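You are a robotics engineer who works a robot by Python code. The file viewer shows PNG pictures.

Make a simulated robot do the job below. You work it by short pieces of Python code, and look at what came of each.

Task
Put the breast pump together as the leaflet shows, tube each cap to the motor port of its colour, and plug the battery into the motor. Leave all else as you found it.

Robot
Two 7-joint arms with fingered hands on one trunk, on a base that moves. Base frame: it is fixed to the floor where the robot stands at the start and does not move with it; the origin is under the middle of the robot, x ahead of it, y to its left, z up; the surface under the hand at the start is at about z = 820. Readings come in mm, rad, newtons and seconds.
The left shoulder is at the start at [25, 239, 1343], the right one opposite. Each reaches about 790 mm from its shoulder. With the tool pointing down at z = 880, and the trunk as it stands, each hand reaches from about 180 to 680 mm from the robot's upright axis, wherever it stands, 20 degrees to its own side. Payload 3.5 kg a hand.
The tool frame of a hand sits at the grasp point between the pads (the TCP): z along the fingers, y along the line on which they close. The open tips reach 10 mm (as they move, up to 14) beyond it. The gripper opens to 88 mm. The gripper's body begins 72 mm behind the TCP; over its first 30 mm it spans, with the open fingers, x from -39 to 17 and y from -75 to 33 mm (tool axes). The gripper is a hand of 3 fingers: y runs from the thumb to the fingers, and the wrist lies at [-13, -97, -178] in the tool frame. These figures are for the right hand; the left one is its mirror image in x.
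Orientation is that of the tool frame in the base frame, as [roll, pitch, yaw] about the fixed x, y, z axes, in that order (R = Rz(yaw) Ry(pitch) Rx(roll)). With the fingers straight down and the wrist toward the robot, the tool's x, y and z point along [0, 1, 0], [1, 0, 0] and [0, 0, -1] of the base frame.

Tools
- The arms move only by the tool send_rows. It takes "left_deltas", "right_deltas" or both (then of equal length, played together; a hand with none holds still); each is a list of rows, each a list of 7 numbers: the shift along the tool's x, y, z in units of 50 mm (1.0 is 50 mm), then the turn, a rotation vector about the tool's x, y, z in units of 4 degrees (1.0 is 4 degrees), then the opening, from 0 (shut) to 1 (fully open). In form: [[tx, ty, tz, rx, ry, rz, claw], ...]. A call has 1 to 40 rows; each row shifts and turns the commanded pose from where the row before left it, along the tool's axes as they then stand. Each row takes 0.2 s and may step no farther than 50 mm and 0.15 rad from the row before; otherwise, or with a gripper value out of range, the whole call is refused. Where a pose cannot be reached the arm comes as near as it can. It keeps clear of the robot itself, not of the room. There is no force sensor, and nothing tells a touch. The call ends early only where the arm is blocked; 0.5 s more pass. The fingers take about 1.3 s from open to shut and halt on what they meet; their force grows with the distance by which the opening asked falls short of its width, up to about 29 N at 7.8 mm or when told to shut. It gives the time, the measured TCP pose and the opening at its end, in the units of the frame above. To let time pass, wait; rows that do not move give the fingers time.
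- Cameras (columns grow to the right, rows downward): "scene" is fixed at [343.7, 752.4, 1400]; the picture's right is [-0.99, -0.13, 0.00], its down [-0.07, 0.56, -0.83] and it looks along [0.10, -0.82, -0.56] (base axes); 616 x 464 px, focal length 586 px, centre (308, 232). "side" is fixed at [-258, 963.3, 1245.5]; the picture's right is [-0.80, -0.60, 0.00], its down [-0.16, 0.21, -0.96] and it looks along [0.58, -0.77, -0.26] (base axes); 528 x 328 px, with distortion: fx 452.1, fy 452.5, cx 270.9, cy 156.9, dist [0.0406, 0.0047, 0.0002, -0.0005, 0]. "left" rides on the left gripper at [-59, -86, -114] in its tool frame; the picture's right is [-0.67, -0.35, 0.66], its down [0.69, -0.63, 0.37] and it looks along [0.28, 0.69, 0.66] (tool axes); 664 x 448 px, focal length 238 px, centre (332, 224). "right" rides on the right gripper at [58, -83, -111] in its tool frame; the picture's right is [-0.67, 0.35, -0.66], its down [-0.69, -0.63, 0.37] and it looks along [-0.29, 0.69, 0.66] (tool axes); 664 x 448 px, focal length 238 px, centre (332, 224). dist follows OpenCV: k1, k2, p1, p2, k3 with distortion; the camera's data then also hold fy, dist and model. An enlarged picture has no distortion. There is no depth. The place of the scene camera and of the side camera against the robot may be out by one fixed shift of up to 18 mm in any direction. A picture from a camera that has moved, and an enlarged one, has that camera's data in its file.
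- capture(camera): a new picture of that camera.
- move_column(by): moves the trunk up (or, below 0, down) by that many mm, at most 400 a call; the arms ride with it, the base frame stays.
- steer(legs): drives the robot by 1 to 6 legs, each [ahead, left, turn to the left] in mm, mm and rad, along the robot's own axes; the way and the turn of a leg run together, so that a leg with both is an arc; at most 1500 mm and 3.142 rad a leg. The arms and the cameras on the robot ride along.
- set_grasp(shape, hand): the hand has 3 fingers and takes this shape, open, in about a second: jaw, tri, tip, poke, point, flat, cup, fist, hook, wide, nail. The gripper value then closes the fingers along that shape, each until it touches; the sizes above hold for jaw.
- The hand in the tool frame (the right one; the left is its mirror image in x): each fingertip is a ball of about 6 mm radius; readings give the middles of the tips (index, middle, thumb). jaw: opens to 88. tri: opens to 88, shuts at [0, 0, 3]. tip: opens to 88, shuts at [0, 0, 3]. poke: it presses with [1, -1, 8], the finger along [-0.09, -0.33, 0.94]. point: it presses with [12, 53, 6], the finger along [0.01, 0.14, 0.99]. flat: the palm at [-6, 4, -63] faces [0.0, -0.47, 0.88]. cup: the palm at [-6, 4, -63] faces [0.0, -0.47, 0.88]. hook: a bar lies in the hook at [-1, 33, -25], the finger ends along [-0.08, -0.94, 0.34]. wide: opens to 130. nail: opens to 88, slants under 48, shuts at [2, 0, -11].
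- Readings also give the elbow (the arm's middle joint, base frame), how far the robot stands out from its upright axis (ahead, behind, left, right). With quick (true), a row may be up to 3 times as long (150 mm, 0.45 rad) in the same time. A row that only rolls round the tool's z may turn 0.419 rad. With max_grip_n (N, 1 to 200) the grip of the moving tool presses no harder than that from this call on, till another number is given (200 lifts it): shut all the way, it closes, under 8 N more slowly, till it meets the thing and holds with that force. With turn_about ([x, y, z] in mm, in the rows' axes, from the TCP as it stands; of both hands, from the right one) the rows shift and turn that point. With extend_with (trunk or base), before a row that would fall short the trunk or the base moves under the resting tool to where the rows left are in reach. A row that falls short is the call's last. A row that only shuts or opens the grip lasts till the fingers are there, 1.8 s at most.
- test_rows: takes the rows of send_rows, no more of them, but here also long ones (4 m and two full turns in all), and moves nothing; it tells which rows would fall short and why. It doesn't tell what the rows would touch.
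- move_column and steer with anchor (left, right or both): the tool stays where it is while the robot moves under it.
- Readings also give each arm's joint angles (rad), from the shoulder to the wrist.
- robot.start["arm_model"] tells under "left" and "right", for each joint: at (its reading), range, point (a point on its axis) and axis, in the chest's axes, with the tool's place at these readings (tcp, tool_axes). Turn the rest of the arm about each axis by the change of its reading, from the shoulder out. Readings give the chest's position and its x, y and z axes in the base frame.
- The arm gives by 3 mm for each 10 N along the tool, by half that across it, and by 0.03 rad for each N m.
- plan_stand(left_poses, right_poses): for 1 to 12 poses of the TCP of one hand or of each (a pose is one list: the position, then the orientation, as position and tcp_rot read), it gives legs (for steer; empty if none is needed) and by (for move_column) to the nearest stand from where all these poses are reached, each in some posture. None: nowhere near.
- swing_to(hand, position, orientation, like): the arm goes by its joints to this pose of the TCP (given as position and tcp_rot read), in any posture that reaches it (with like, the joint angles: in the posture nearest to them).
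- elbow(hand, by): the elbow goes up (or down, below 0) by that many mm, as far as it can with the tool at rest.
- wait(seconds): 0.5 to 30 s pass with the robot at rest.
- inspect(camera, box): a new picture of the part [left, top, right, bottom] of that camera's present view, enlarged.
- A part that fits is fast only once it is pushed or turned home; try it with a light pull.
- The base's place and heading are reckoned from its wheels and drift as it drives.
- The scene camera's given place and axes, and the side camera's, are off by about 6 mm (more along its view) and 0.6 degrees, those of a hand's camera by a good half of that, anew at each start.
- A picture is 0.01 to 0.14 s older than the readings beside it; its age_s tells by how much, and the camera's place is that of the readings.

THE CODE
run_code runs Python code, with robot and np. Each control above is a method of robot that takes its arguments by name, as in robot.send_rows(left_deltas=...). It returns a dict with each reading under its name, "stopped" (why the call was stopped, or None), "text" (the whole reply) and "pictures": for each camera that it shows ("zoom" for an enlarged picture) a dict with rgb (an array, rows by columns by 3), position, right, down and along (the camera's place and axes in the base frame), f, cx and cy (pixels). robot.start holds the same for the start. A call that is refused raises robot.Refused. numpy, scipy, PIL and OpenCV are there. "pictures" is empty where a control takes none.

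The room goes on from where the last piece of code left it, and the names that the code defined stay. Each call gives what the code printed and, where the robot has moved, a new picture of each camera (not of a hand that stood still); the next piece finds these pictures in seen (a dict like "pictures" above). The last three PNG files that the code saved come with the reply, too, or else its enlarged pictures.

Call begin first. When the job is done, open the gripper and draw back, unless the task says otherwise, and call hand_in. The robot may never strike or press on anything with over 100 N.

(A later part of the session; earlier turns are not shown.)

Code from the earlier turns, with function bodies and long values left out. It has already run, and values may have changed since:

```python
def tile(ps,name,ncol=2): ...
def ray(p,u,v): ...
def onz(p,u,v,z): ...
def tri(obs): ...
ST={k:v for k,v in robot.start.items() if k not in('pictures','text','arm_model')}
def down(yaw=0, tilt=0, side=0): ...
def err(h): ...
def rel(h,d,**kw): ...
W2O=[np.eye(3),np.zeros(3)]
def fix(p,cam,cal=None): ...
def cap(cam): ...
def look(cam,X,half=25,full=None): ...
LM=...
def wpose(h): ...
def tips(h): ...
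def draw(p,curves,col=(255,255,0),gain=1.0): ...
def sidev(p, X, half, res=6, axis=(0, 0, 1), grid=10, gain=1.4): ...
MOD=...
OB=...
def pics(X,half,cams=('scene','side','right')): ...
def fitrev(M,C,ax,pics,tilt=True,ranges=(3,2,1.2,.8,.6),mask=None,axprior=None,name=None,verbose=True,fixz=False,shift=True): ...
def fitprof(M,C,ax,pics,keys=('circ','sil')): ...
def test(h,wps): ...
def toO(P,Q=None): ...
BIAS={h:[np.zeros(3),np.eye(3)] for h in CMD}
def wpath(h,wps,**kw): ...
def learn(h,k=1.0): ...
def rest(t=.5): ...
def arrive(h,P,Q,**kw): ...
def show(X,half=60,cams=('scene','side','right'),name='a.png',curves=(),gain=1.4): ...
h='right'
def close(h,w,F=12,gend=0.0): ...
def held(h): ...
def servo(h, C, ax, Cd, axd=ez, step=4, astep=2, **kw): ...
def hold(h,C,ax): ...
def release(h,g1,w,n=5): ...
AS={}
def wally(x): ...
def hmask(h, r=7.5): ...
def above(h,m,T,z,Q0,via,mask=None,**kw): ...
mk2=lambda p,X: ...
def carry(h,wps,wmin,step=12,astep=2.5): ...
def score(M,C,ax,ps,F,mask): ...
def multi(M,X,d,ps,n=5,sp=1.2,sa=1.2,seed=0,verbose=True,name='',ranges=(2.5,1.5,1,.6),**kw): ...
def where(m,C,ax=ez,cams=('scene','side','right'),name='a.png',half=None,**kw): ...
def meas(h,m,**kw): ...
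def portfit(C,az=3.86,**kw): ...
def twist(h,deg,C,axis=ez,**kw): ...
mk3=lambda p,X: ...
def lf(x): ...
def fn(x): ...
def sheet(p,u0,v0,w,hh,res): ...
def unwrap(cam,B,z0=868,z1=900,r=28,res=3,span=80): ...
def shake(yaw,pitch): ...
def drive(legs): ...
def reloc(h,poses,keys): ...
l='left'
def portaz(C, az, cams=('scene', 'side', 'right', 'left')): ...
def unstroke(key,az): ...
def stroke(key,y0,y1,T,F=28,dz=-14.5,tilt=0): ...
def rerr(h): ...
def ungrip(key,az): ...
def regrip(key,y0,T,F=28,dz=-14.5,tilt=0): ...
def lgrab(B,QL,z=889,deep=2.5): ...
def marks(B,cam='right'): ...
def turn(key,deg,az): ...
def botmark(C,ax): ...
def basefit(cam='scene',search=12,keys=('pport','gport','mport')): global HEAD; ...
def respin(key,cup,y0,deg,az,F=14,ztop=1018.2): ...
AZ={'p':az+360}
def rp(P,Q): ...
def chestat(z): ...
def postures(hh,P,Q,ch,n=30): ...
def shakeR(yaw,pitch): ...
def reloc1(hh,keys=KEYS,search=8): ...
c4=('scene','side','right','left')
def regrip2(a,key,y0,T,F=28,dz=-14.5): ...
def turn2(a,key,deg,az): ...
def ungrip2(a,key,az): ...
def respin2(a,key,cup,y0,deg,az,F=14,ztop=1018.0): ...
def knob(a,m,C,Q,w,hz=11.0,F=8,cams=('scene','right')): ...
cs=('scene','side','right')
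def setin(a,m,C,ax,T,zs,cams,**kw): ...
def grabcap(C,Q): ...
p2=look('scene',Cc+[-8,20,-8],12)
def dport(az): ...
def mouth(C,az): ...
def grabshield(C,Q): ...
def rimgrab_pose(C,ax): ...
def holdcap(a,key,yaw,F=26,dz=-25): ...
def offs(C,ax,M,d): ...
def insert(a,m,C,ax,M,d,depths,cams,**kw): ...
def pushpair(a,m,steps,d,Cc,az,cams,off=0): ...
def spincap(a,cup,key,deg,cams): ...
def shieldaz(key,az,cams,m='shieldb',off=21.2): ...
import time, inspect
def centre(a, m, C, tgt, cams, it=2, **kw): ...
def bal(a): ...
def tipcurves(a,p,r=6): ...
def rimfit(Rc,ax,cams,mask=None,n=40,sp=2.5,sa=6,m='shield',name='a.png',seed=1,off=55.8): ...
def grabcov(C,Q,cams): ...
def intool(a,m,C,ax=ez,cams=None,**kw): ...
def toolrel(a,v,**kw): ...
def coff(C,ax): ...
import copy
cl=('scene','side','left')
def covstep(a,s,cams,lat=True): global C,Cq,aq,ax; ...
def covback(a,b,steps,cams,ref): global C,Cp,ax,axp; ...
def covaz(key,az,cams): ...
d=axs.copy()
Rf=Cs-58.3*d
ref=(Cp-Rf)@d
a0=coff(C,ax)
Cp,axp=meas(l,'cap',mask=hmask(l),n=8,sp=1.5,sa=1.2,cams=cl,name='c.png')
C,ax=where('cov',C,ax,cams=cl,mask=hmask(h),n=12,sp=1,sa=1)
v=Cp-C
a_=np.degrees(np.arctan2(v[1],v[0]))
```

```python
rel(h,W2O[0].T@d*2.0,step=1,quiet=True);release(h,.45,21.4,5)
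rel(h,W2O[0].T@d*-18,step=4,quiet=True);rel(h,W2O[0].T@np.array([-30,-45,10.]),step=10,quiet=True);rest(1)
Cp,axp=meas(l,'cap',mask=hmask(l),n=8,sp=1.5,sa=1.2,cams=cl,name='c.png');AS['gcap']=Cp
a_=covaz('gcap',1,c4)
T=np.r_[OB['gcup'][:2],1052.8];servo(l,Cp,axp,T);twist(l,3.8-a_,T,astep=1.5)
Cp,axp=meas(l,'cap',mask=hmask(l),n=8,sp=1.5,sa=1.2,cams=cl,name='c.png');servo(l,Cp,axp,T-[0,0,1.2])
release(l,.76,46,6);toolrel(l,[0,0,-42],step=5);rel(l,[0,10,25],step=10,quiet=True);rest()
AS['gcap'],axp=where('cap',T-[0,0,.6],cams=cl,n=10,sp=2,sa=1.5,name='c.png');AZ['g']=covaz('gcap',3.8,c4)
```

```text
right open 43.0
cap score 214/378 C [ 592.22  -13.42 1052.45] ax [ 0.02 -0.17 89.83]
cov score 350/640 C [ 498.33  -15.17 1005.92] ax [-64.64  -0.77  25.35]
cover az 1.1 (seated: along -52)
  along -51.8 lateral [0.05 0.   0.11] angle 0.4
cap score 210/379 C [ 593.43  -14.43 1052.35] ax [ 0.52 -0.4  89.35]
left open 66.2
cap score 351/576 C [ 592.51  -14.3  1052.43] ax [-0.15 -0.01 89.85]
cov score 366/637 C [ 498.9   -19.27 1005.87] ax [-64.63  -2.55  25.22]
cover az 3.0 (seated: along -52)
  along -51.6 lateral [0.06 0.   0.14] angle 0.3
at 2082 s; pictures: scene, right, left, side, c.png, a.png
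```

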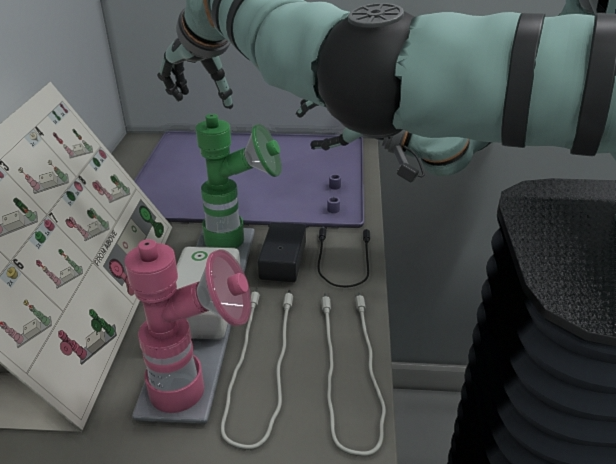

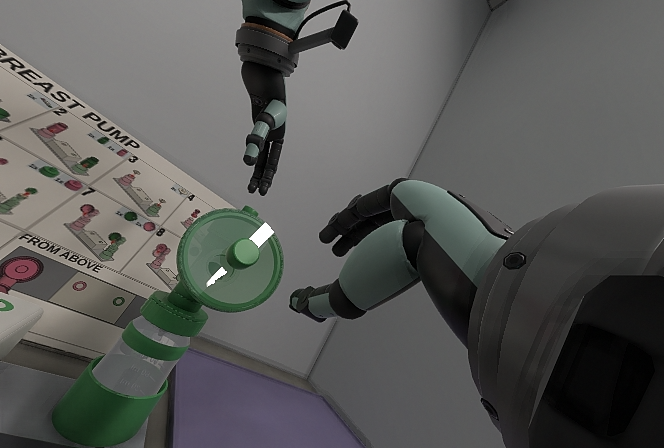

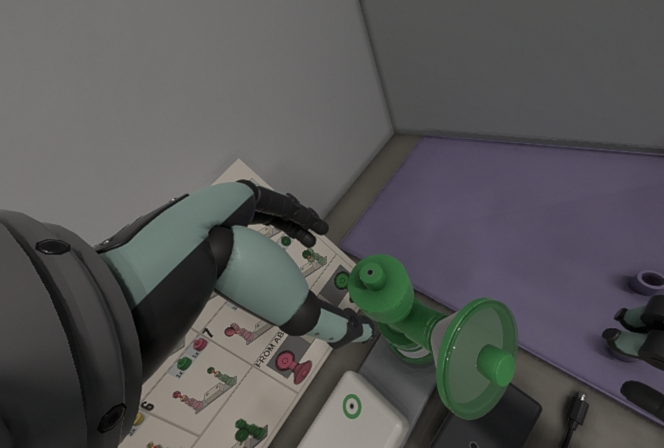

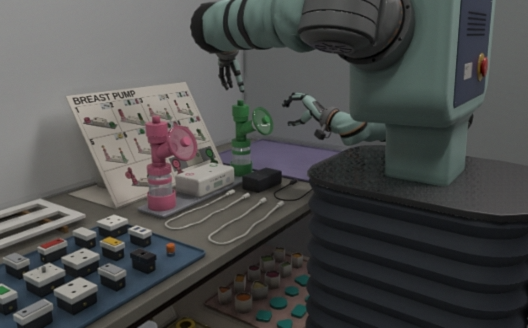

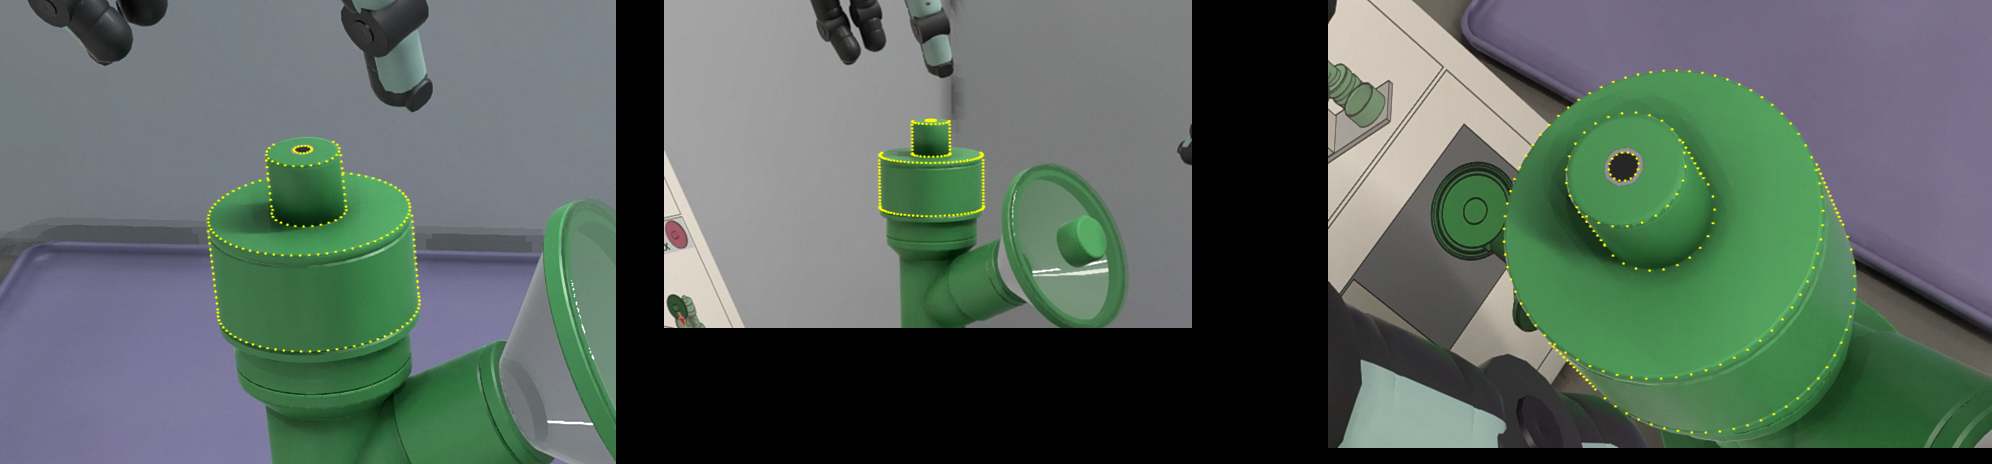

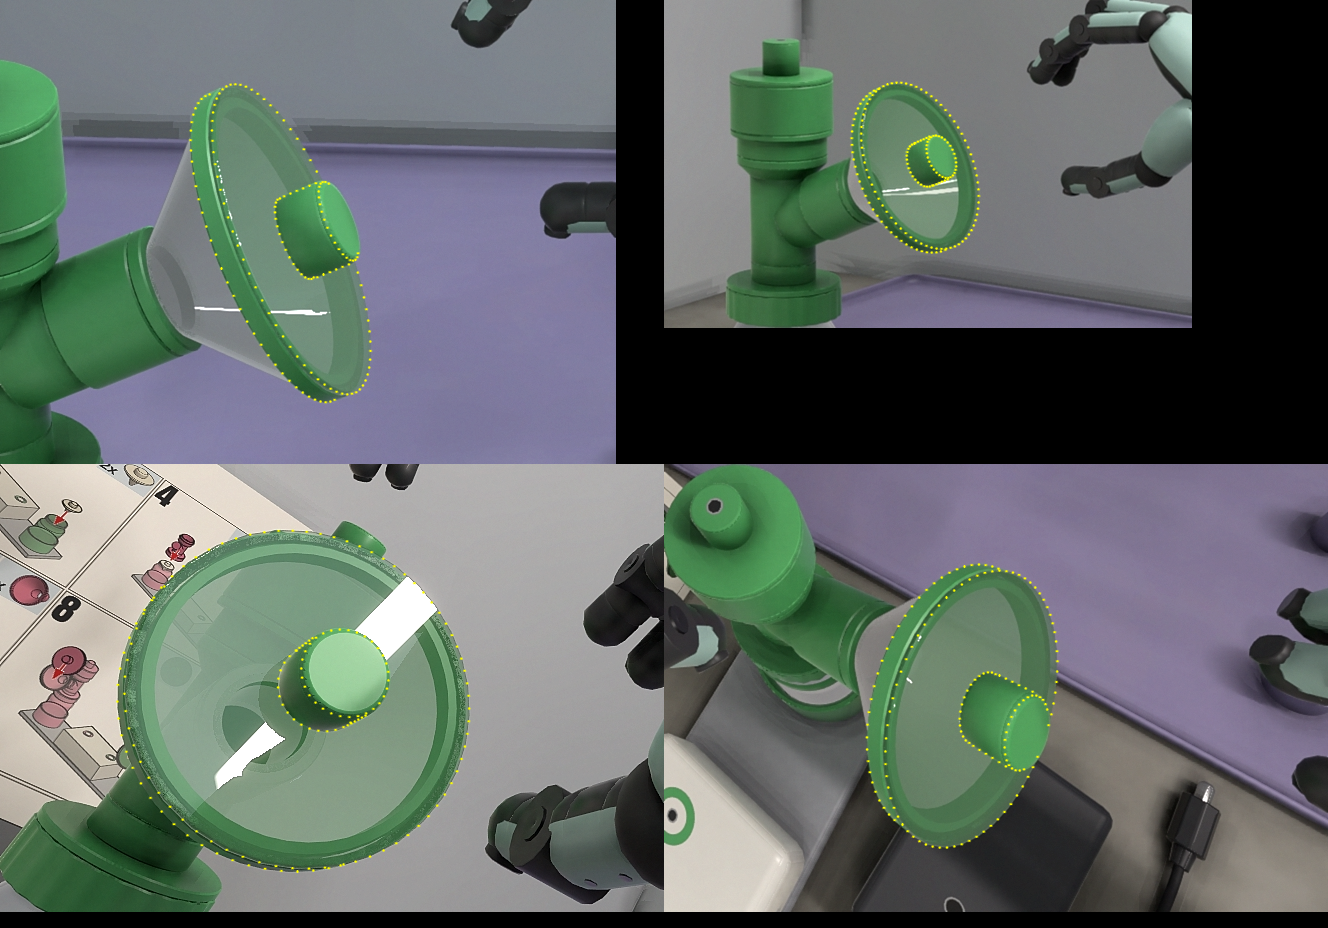

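```python
basefit();print(LM['pport'],LM['gport'],LM['mport'])
f=cap('scene')
for nm,uv in dict(t1a=(255,298),t1b=(289,299),t2a=(326,303),t2b=(361,302),k1=(322,235),k2=(367,236)).items(): print(nm,onz(f,uv,827))
p1=fix(robot.inspect(camera='scene',box=[240,262,380,340])['pictures']['zoom'],'scene')
p2=fix(robot.inspect(camera='scene',box=[280,205,400,295])['pictures']['zoom'],'scene')
p3=fix(robot.inspect(camera='side',box=[215,165,315,228])['pictures']['zoom'],'side')
tile([draw(p1,[],gain=1.3),draw(p2,[],gain=2.2),draw(p3,[],gain=1.6)],'a.png',3)
show(np.array([452.,-75,827]),25,cams=('left','right'),name='b.png',gain=2)
```

```text
lost pport
lost mport
base turn 0.00 shift [-11.52   1.26] res 0.0 pcup [571.59 304.78 866.49] gcup [593.03 -14.29 866.81]
[591.12 193.88 881.25] [597.59  98.13 881.31] [564.43 143.99 881.28]
Traceback (most recent call last):
  File "code248", line 3, in <module>
    for nm,uv in dict(t1a=(255,298),t1b=(289,299),t2a=(326,303),t2b=(361,302),k1=(322,235),k2=(367,236)).items(): print(nm,onz(f,uv,827))
                                                                                                                           ~~~^^^^^^^^^^
TypeError: onz() missing 1 required positional argument: 'z'
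at 2082 s; pictures: 7697_zoom.png, 7698_zoom.png, 7699_zoom.png
```

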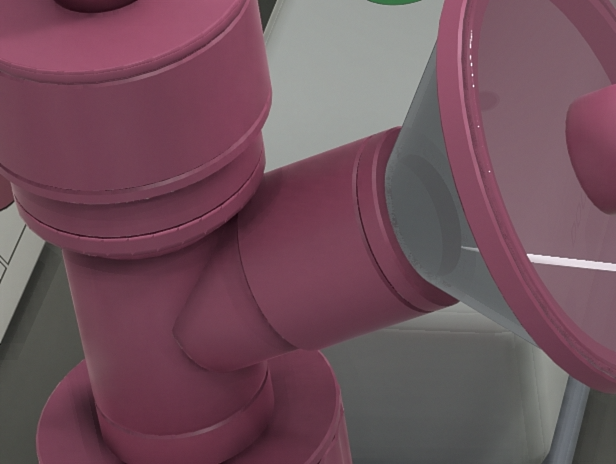

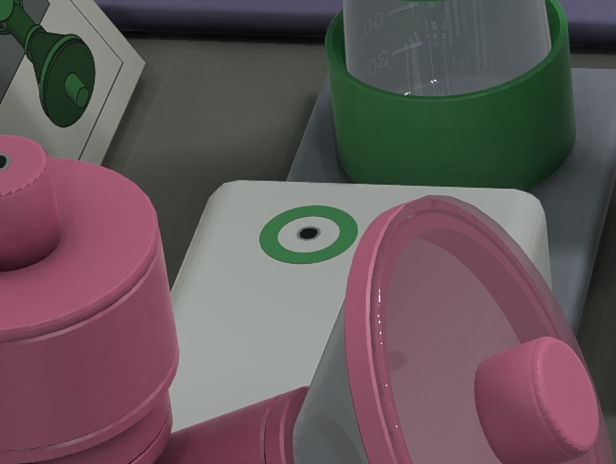

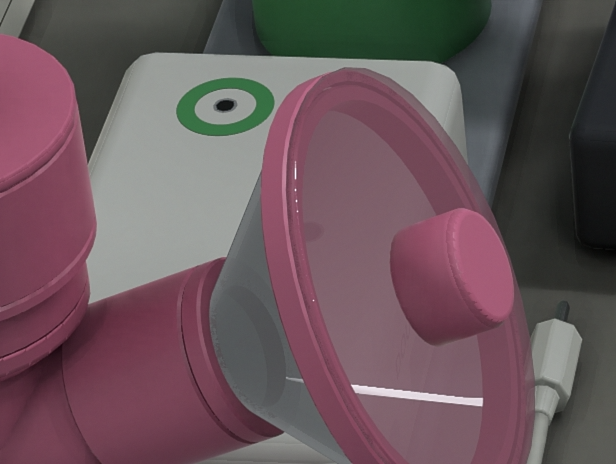

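```python
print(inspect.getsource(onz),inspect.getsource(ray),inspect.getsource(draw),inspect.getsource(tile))
for nm,uv in dict(t1a=(255,298),t1b=(289,299),t2a=(326,303),t2b=(361,302),k1=(322,235),k2=(367,236)).items(): print(nm,onz(f,*uv,827))
p1=fix(robot.inspect(camera='scene',box=[240,262,380,340])['pictures']['zoom'],'scene')
p2=fix(robot.inspect(camera='scene',box=[280,205,400,295])['pictures']['zoom'],'scene')
p3=fix(robot.inspect(camera='side',box=[215,165,315,228])['pictures']['zoom'],'side')
tile([draw(p1,[],gain=1.3),draw(p2,[],gain=2.2),draw(p3,[],gain=1.6)],'a.png',3)
show(np.array([452.,-75,827]),25,cams=('left','right'),name='b.png',gain=2)
```

```text
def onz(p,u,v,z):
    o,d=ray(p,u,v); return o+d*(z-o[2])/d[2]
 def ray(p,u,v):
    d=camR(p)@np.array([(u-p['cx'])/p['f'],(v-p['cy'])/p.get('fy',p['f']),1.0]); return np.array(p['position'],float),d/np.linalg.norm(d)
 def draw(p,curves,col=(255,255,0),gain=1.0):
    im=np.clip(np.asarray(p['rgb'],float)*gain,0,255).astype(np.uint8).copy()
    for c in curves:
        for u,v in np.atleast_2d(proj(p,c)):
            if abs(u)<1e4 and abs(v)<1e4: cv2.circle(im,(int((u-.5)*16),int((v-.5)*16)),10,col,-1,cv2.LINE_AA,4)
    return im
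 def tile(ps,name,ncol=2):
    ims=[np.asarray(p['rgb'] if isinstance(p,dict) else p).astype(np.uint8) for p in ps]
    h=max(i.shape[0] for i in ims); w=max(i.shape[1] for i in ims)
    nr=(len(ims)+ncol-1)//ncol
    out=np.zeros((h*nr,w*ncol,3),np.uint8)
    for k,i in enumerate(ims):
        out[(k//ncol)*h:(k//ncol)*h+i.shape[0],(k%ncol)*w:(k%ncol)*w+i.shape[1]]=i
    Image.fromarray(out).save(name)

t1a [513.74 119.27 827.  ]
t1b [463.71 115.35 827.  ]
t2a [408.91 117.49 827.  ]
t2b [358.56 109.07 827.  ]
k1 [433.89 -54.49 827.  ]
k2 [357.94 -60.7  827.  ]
at 2082 s; pictures: a.png, b.png
```

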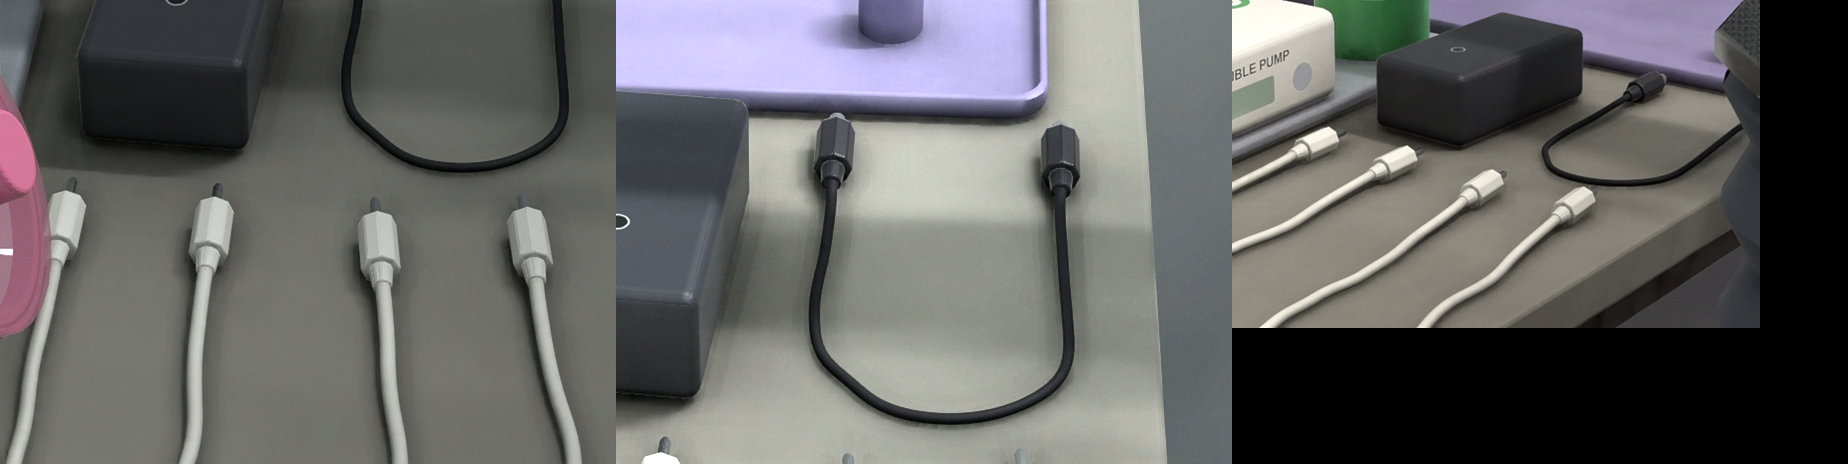

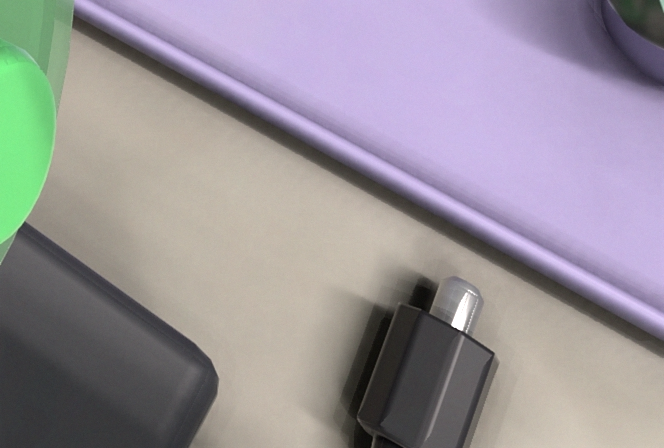

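```python
wr=[(np.array([425,-30,985.]),down(4,35)),(np.array([430,60,935.]),down(4,8)),(np.array([455,95,895.]),down(4,0))]
t=test(h,[toO(P,Q) for P,Q in wr]);print(t)
if t.startswith('every'): wpath(h,wr,step=14,astep=3.5,g=.35);rest()
show(np.array([463.7,115,827]),24,cams=cs,name='a.png',gain=1.2)
```

```text
every row is in reach
right at [455.3  96.4 895.2] err [-1.62  0.24  0.89] [ 0.12 -0.04  0.01] w 31.9 elb [202.9, -154.9, 999.1]
at 2088 s; pictures: scene, right, side, a.png
```

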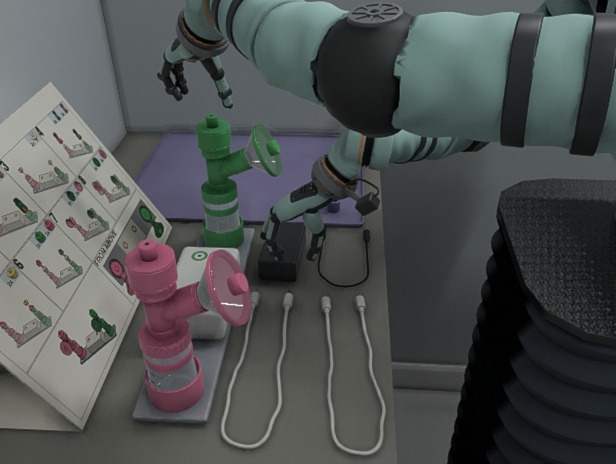

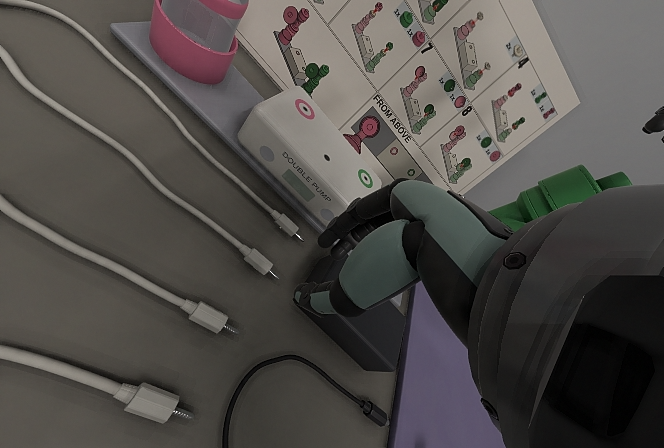

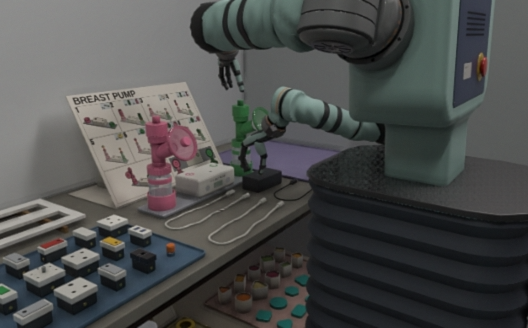

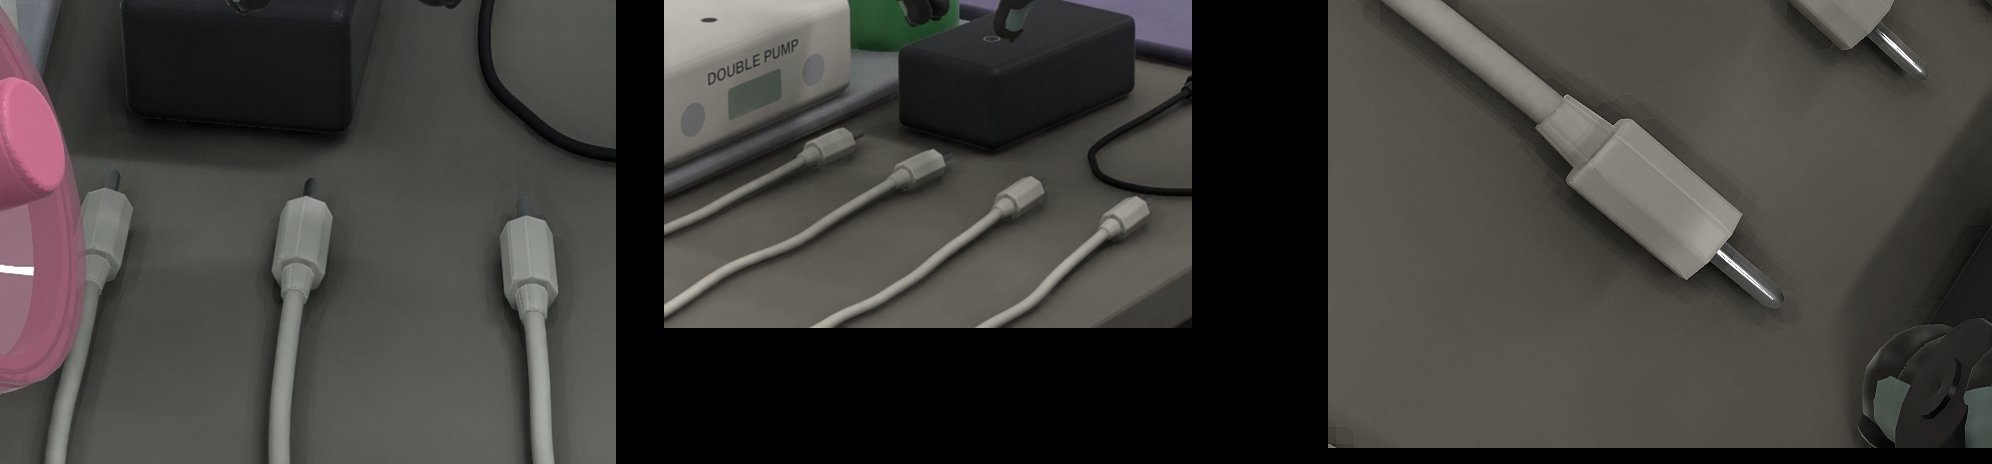

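```python
pR=look('right',np.array([463.7,115,827]),24);pS=look('scene',np.array([463.7,115,827]),24)
tipR=(1783-1328,303);tipS=(311,178)
X,r_=tri([(pR,*tipR),(pS,*tipS)]);print('tip',X,r_)
B,r_=tri([(pR,1550-1328,111),(pS,293,292)]);print('back of relief',B,r_)
axp=(B-X)/np.linalg.norm(B-X);print(axp,np.linalg.norm(B-X))
pR2=look('right',np.array([358.6,109,827]),24);pR3=look('right',np.array([408.9,117.5,827]),24)
tile([sidev(pR,X+axp*24,(12,30),res=12,axis=axp,grid=2,gain=1.3),sidev(pS,X+axp*24,(12,30),res=12,axis=axp,grid=2,gain=1.3)],'a.png',2)
tile([draw(pR2,[],gain=1.2),draw(pR3,[],gain=1.2)],'b.png',2)
```

```text
tip [466.99  93.99 826.89] [0.86 0.86]
back of relief [464.16 137.5  827.25] [0.37 0.37]
[-0.06  1.    0.01] 43.60920124287913
at 2088 s; pictures: a.png, b.png
```

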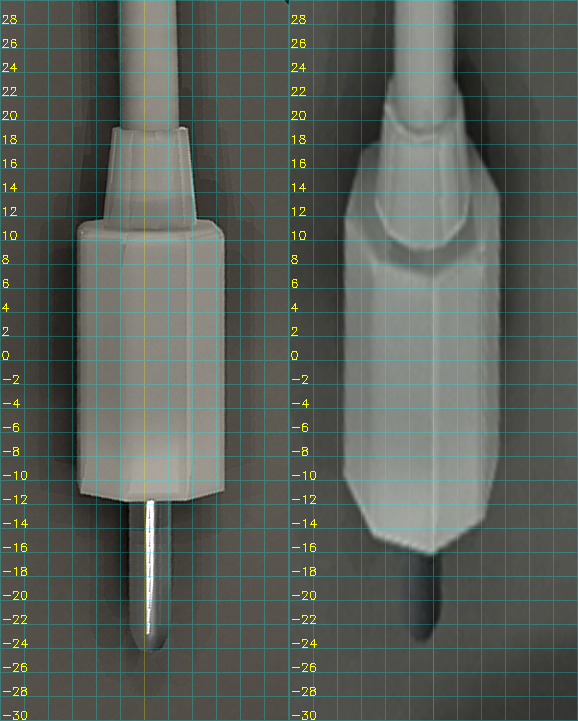

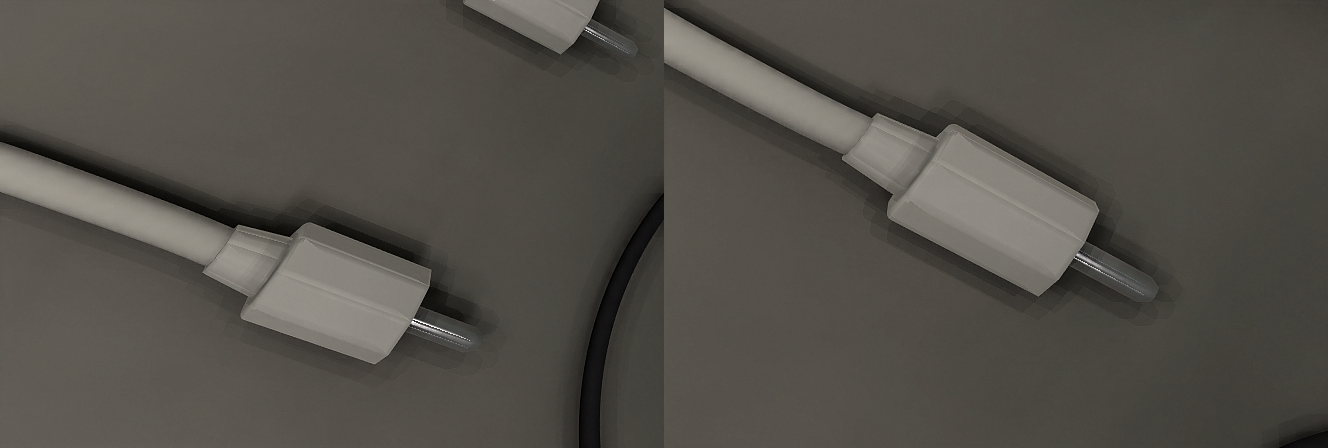

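```python
MOD['plug']=dict(prof=[(-30,3.1),(-22.1,3.9),(-22,6.2),(0,6.2),(.1,1.75),(12.3,1.75),(13.6,.6)],circ=[(0,6.25),(-22,6.1),(-30,3.1)],sil=[(-21,6.25,-1,6.25),(1,1.75,12,1.75),(-29,3.2,-23,3.8)])
Sx=X+13.6*axp
C,ax=where('plug',Sx,-axp,cams=cs,n=12,sp=.8,sa=1.5,half=24,ranges=(1.5,1,.6))
m2=copy.deepcopy(MOD['plug']);fitprof(m2,C,ax,pics(C-8*ax,24,('scene','right')))
```

```text
plug score 149/255 C [465.47 107.6  825.44] ax [  3.2  -86.74   0.59]
   circ [0.   6.25] -> [0.37 6.04] 18 9
   circ [-22.    6.1] -> [-21.92   5.81] 23 17
   circ [-30.    3.1] -> [-29.25   3.42] 21 14
   sil [-21.     6.25  -1.     6.25] -> [-21.     6.36  -1.     6.36] 38 26
   sil [ 1.    1.75 12.    1.75] -> [ 1.    1.44 12.    1.44] 15 12
   sil [-29.    3.2 -23.    3.8] -> [-29.     3.38 -23.     3.98] 14 7
at 2088 s; pictures: a.png
```

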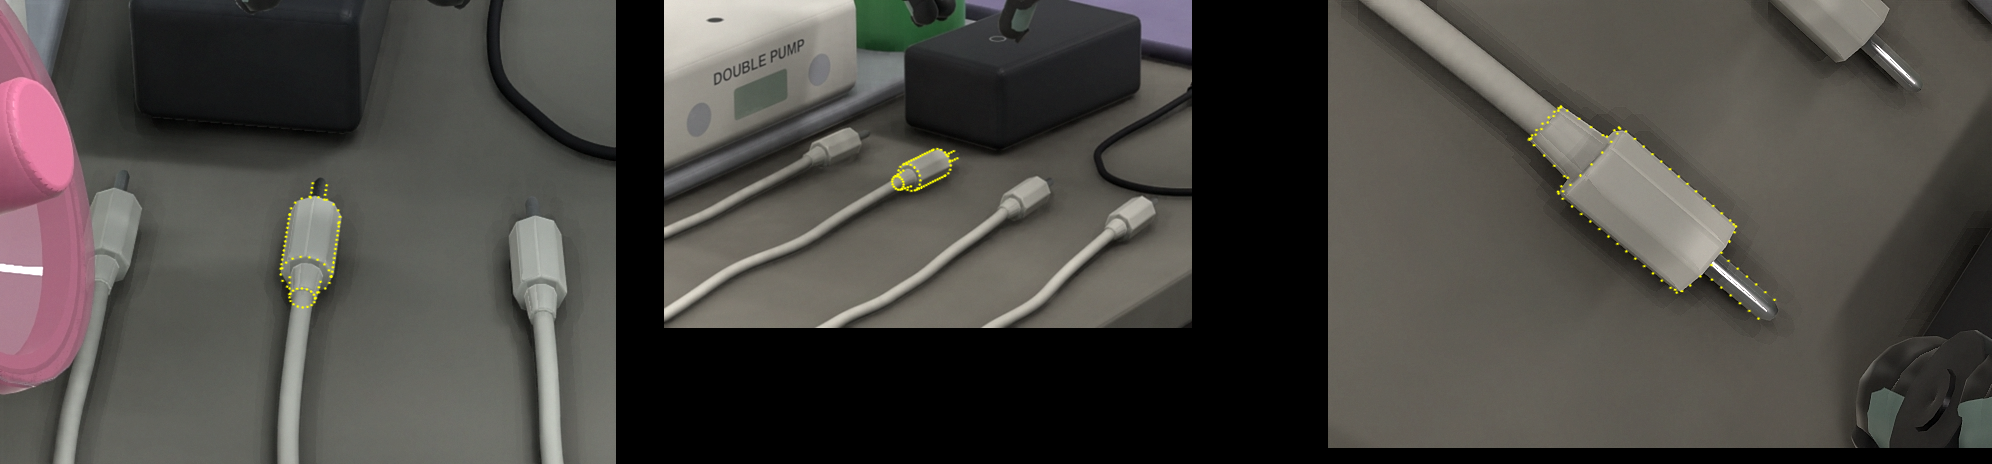

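```python
MOD['plug']=dict(prof=[(-29.5,3.3),(-22.1,4.0),(-22,6.2),(0,6.2),(.1,1.7),(12.3,1.7),(13.6,.6)],circ=[(0.15,6.15),(-22,5.9),(-29.4,3.3)],sil=[(-21,6.3,-1,6.3),(1,1.65,12,1.65),(-28.5,3.4,-23,3.95)])
def plugpose(S,ax,al=6,s=15.2):
    yaw=np.degrees(np.arctan2(ax[0],-ax[1]));Q=down(yaw,0,-al);return S-s*ax-Q@np.array([0,.4,2.7]),Q
S1,a1=C.copy(),ax.copy();Pg,Qg=plugpose(S1,a1);print(Pg)
arrive(h,Pg+[0,0,15],Qg,step=8,g=.27)
def plugtool(S,ax,cams,**kw):
    C,a=where('plug',S,ax,cams=cams,mask=hmask(h),half=24,**{**dict(n=12,sp=.8,sa=1.5,ranges=(2,1.3,1,.6)),**kw});p,R=wpose(h)
    Rc=fitrev.pics
    print('  shoulder in tool',R.T@(C-p),'axis',R.T@a);return C,a
C,ax=plugtool(S1,a1,cs)
C2,ax2=plugtool(S1,a1,('right',),name='b.png',tilt=False)
print(ST['right_fingertips'],tips(h))
```

```text
[464.21 123.04 827.97]
right arrived [464.75 123.63 842.7 ] off [ 0.54  0.59 -0.27] [ 0.11 -0.14 -0.49] elb [213.6, -119.2, 998.2]
plug score 117/196 C [465.24 107.83 825.62] ax [  3.06 -86.87   0.66]
  shoulder in tool [-13.96  -0.3   18.61] axis [-1.    0.01  0.09]
plug score 34/51 C [464.88 108.8  827.31] ax [  3.2  -86.74   0.59]
  shoulder in tool [-13.16  -0.61  16.83] axis [-1.    0.01  0.09]
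[[5.4, 17.5, 3.0], [-8.6, 17.0, 2.9], [-0.6, -18.3, 1.5]] [[482.   129.51 839.21]
 [482.16 115.59 840.74]
 [446.51 122.01 841.22]]
at 2091 s; pictures: scene, right, side, a.png, b.png
```

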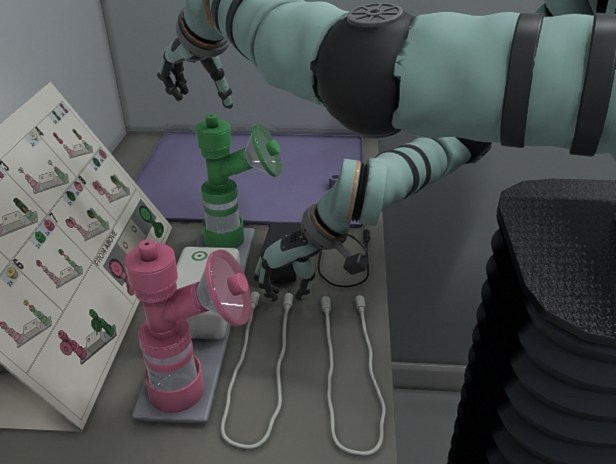

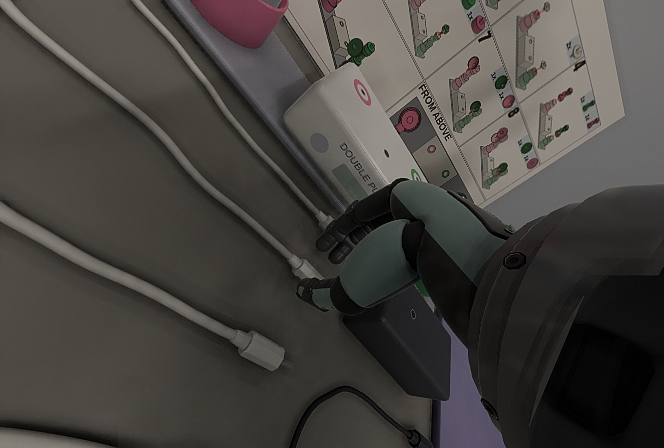

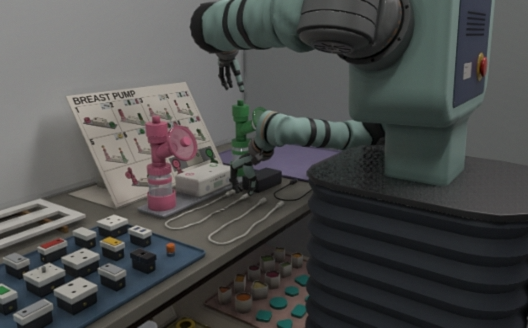

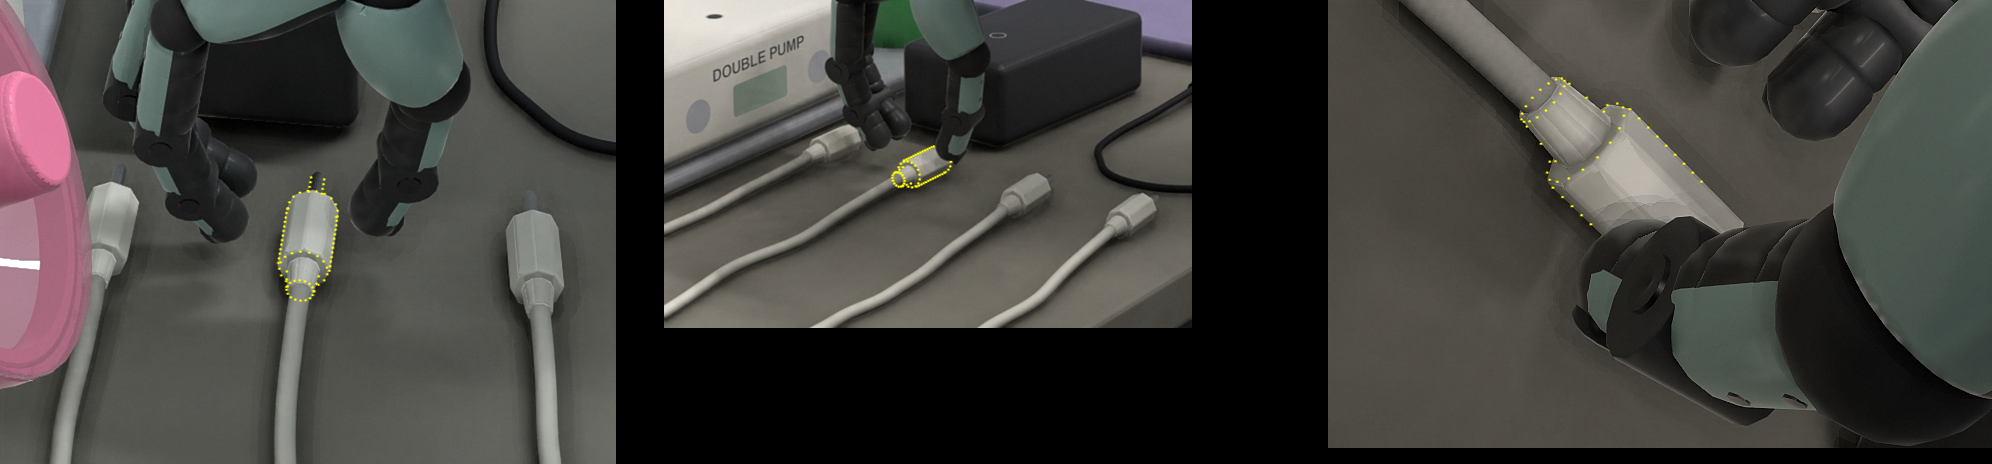

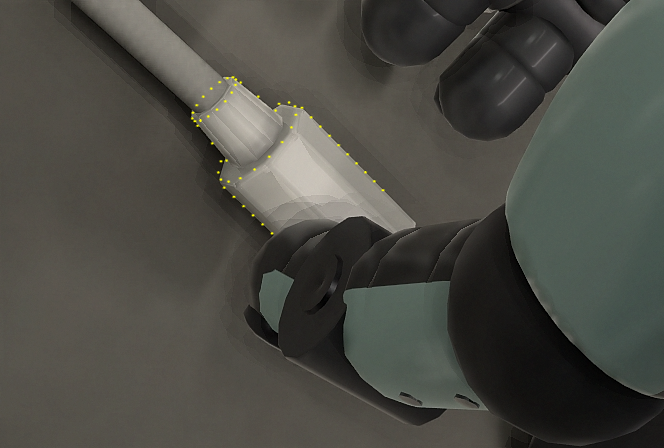

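```python
rel(h,W2O[0].T@np.array([-.6,0,-14.0]),step=3,quiet=True);rest()
C,ax=plugtool(S1,a1,cs);C2,ax2=plugtool(S1,a1,('right',),name='b.png',tilt=False);print(tips(h),err(h)[0]-BIAS[h][0])
ps=pics(wpose(h)[0],26,('scene','side'));tile([draw(p,tipcurves(h,p),gain=2) for p in ps],'c.png',2)
```

```text
plug score 105/194 C [465.31 107.65 825.43] ax [  3.17 -86.83   0.18]
  shoulder in tool [-13.91   1.21   7.04] axis [-1.    0.01  0.1 ]
plug score 33/50 C [463.28 108.05 828.53] ax [  3.2  -86.74   0.59]
  shoulder in tool [-13.73  -0.76   3.88] axis [-1.    0.01  0.09]
[[480.63 128.02 827.67]
 [480.77 114.09 829.19]
 [445.12 120.52 829.36]] [-0.53 -1.2   2.17]
at 2093 s; pictures: scene, right, side, a.png, b.png, c.png
```

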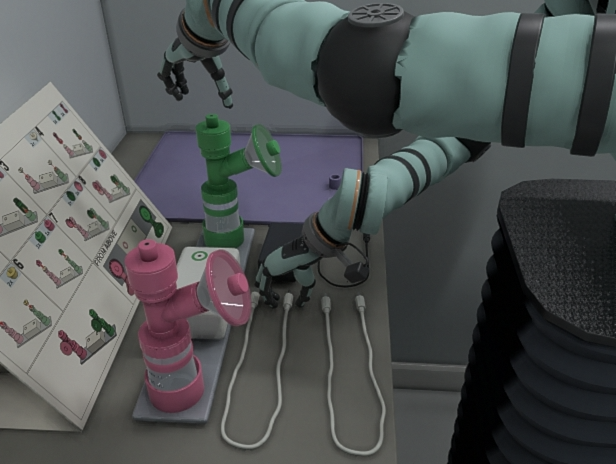

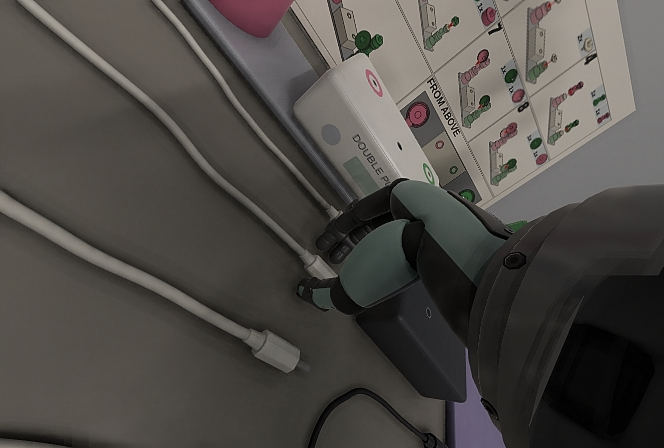

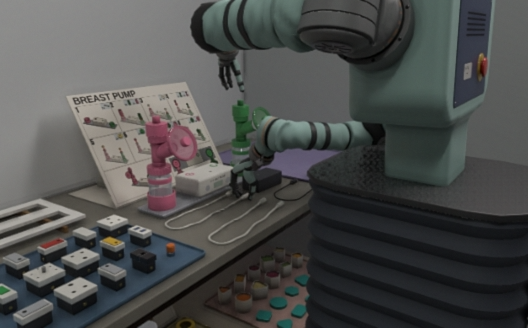

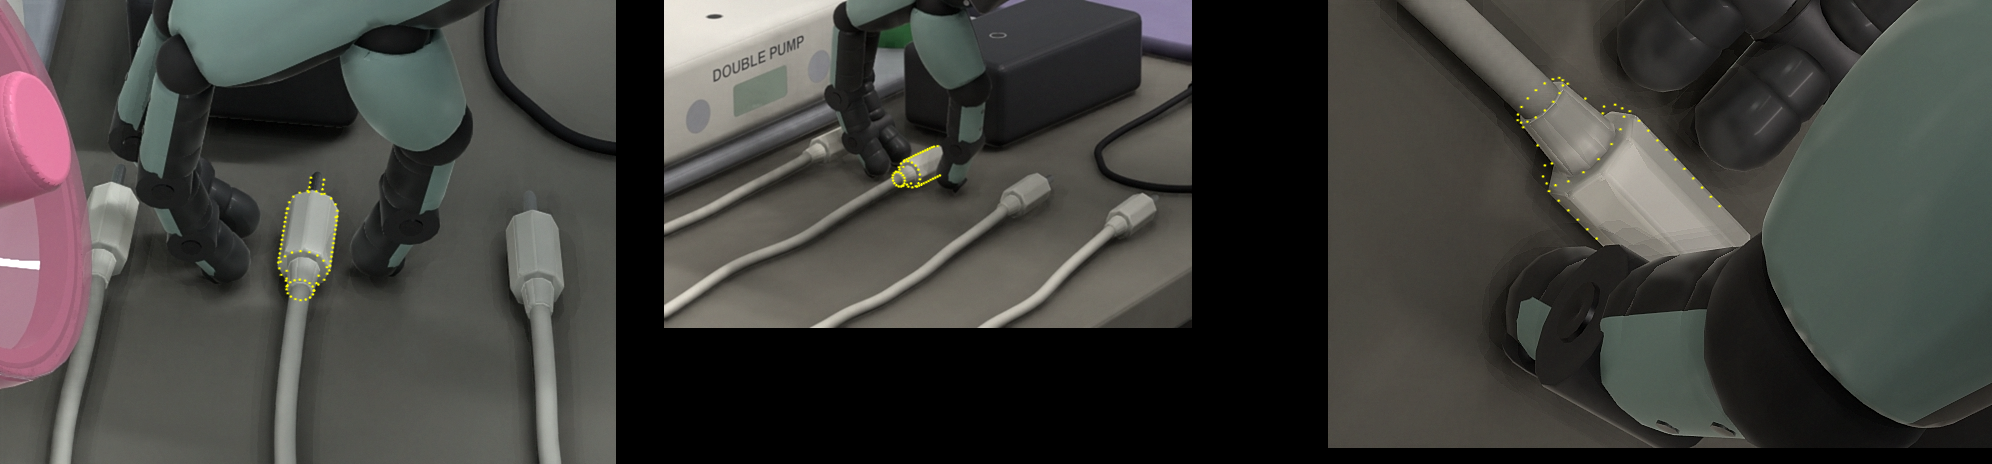

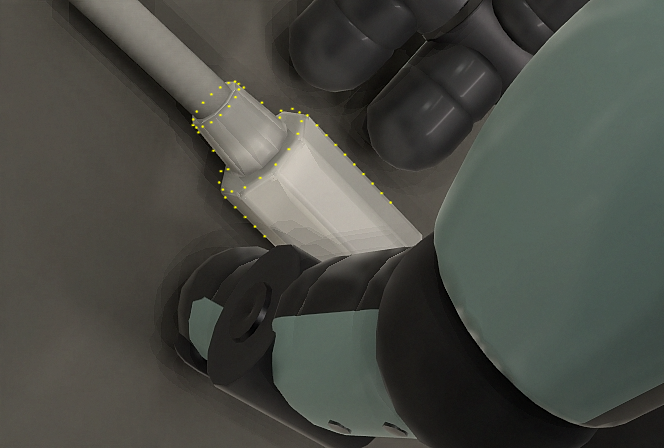

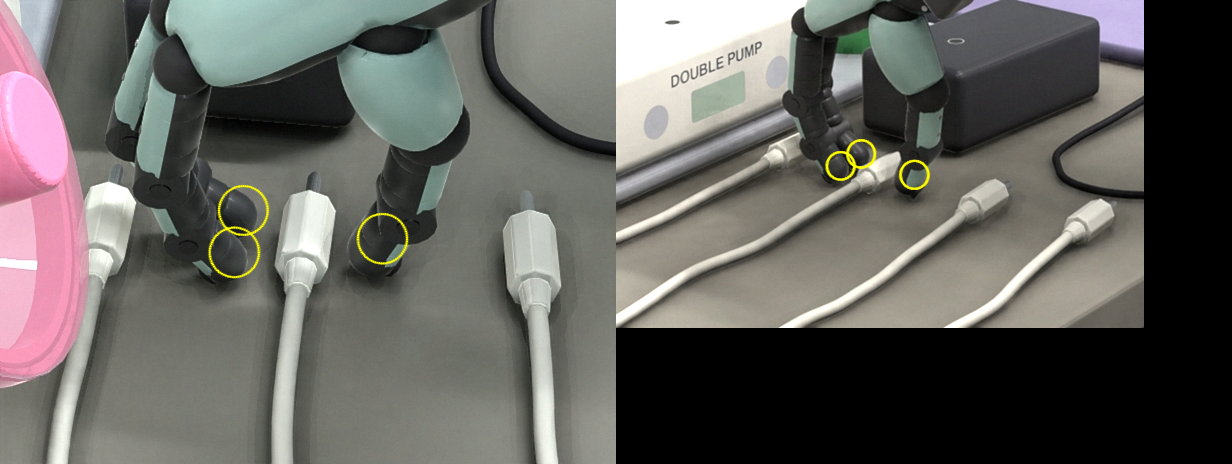

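```python
toolrel(h,[1.0,-.6,-.3],step=2)
close(h,13,12);rest()
C2,ax2=plugtool(C2,a1,('right',),name='b.png')
hold(h,C2,ax2);rel(h,[0,0,12],step=3,quiet=True);rest(1);print(ST['right_width'],ST['right_fingertips'])
C2,ax2=plugtool(*held(h),('right',),name='b.png');hold(h,C2,ax2)
C,ax=plugtool(*held(h),cs,sp=1.5,n=16)
```

```text
right closed 11.6 [[5.1, 11.6, 3.3], [-10.0, 11.5, 3.1], [-0.3, -9.2, 2.4]]
plug score 27/43 C [455.51 113.01 839.44] ax [ -4.78 -81.84   6.59]
  shoulder in tool [-12.21  -8.72  -8.21] axis [-0.99 -0.13 -0.01]
11.5 [[5.1, 11.6, 3.3], [-8.9, 10.9, 3.2], [-0.8, -9.8, 1.6]]
plug score 16/34 C [467.64 107.97 831.02] ax [  8.42 -77.9   -8.63]
  shoulder in tool [-16.38   4.14  10.62] axis [-0.96  0.1   0.25]
plug score 45/116 C [467.26 106.9  833.67] ax [  6.79 -83.06  -1.45]
  shoulder in tool [-17.7    3.72   8.08] axis [-0.99  0.07  0.13]
at 2100 s; pictures: scene, right, side, b.png, a.png
```

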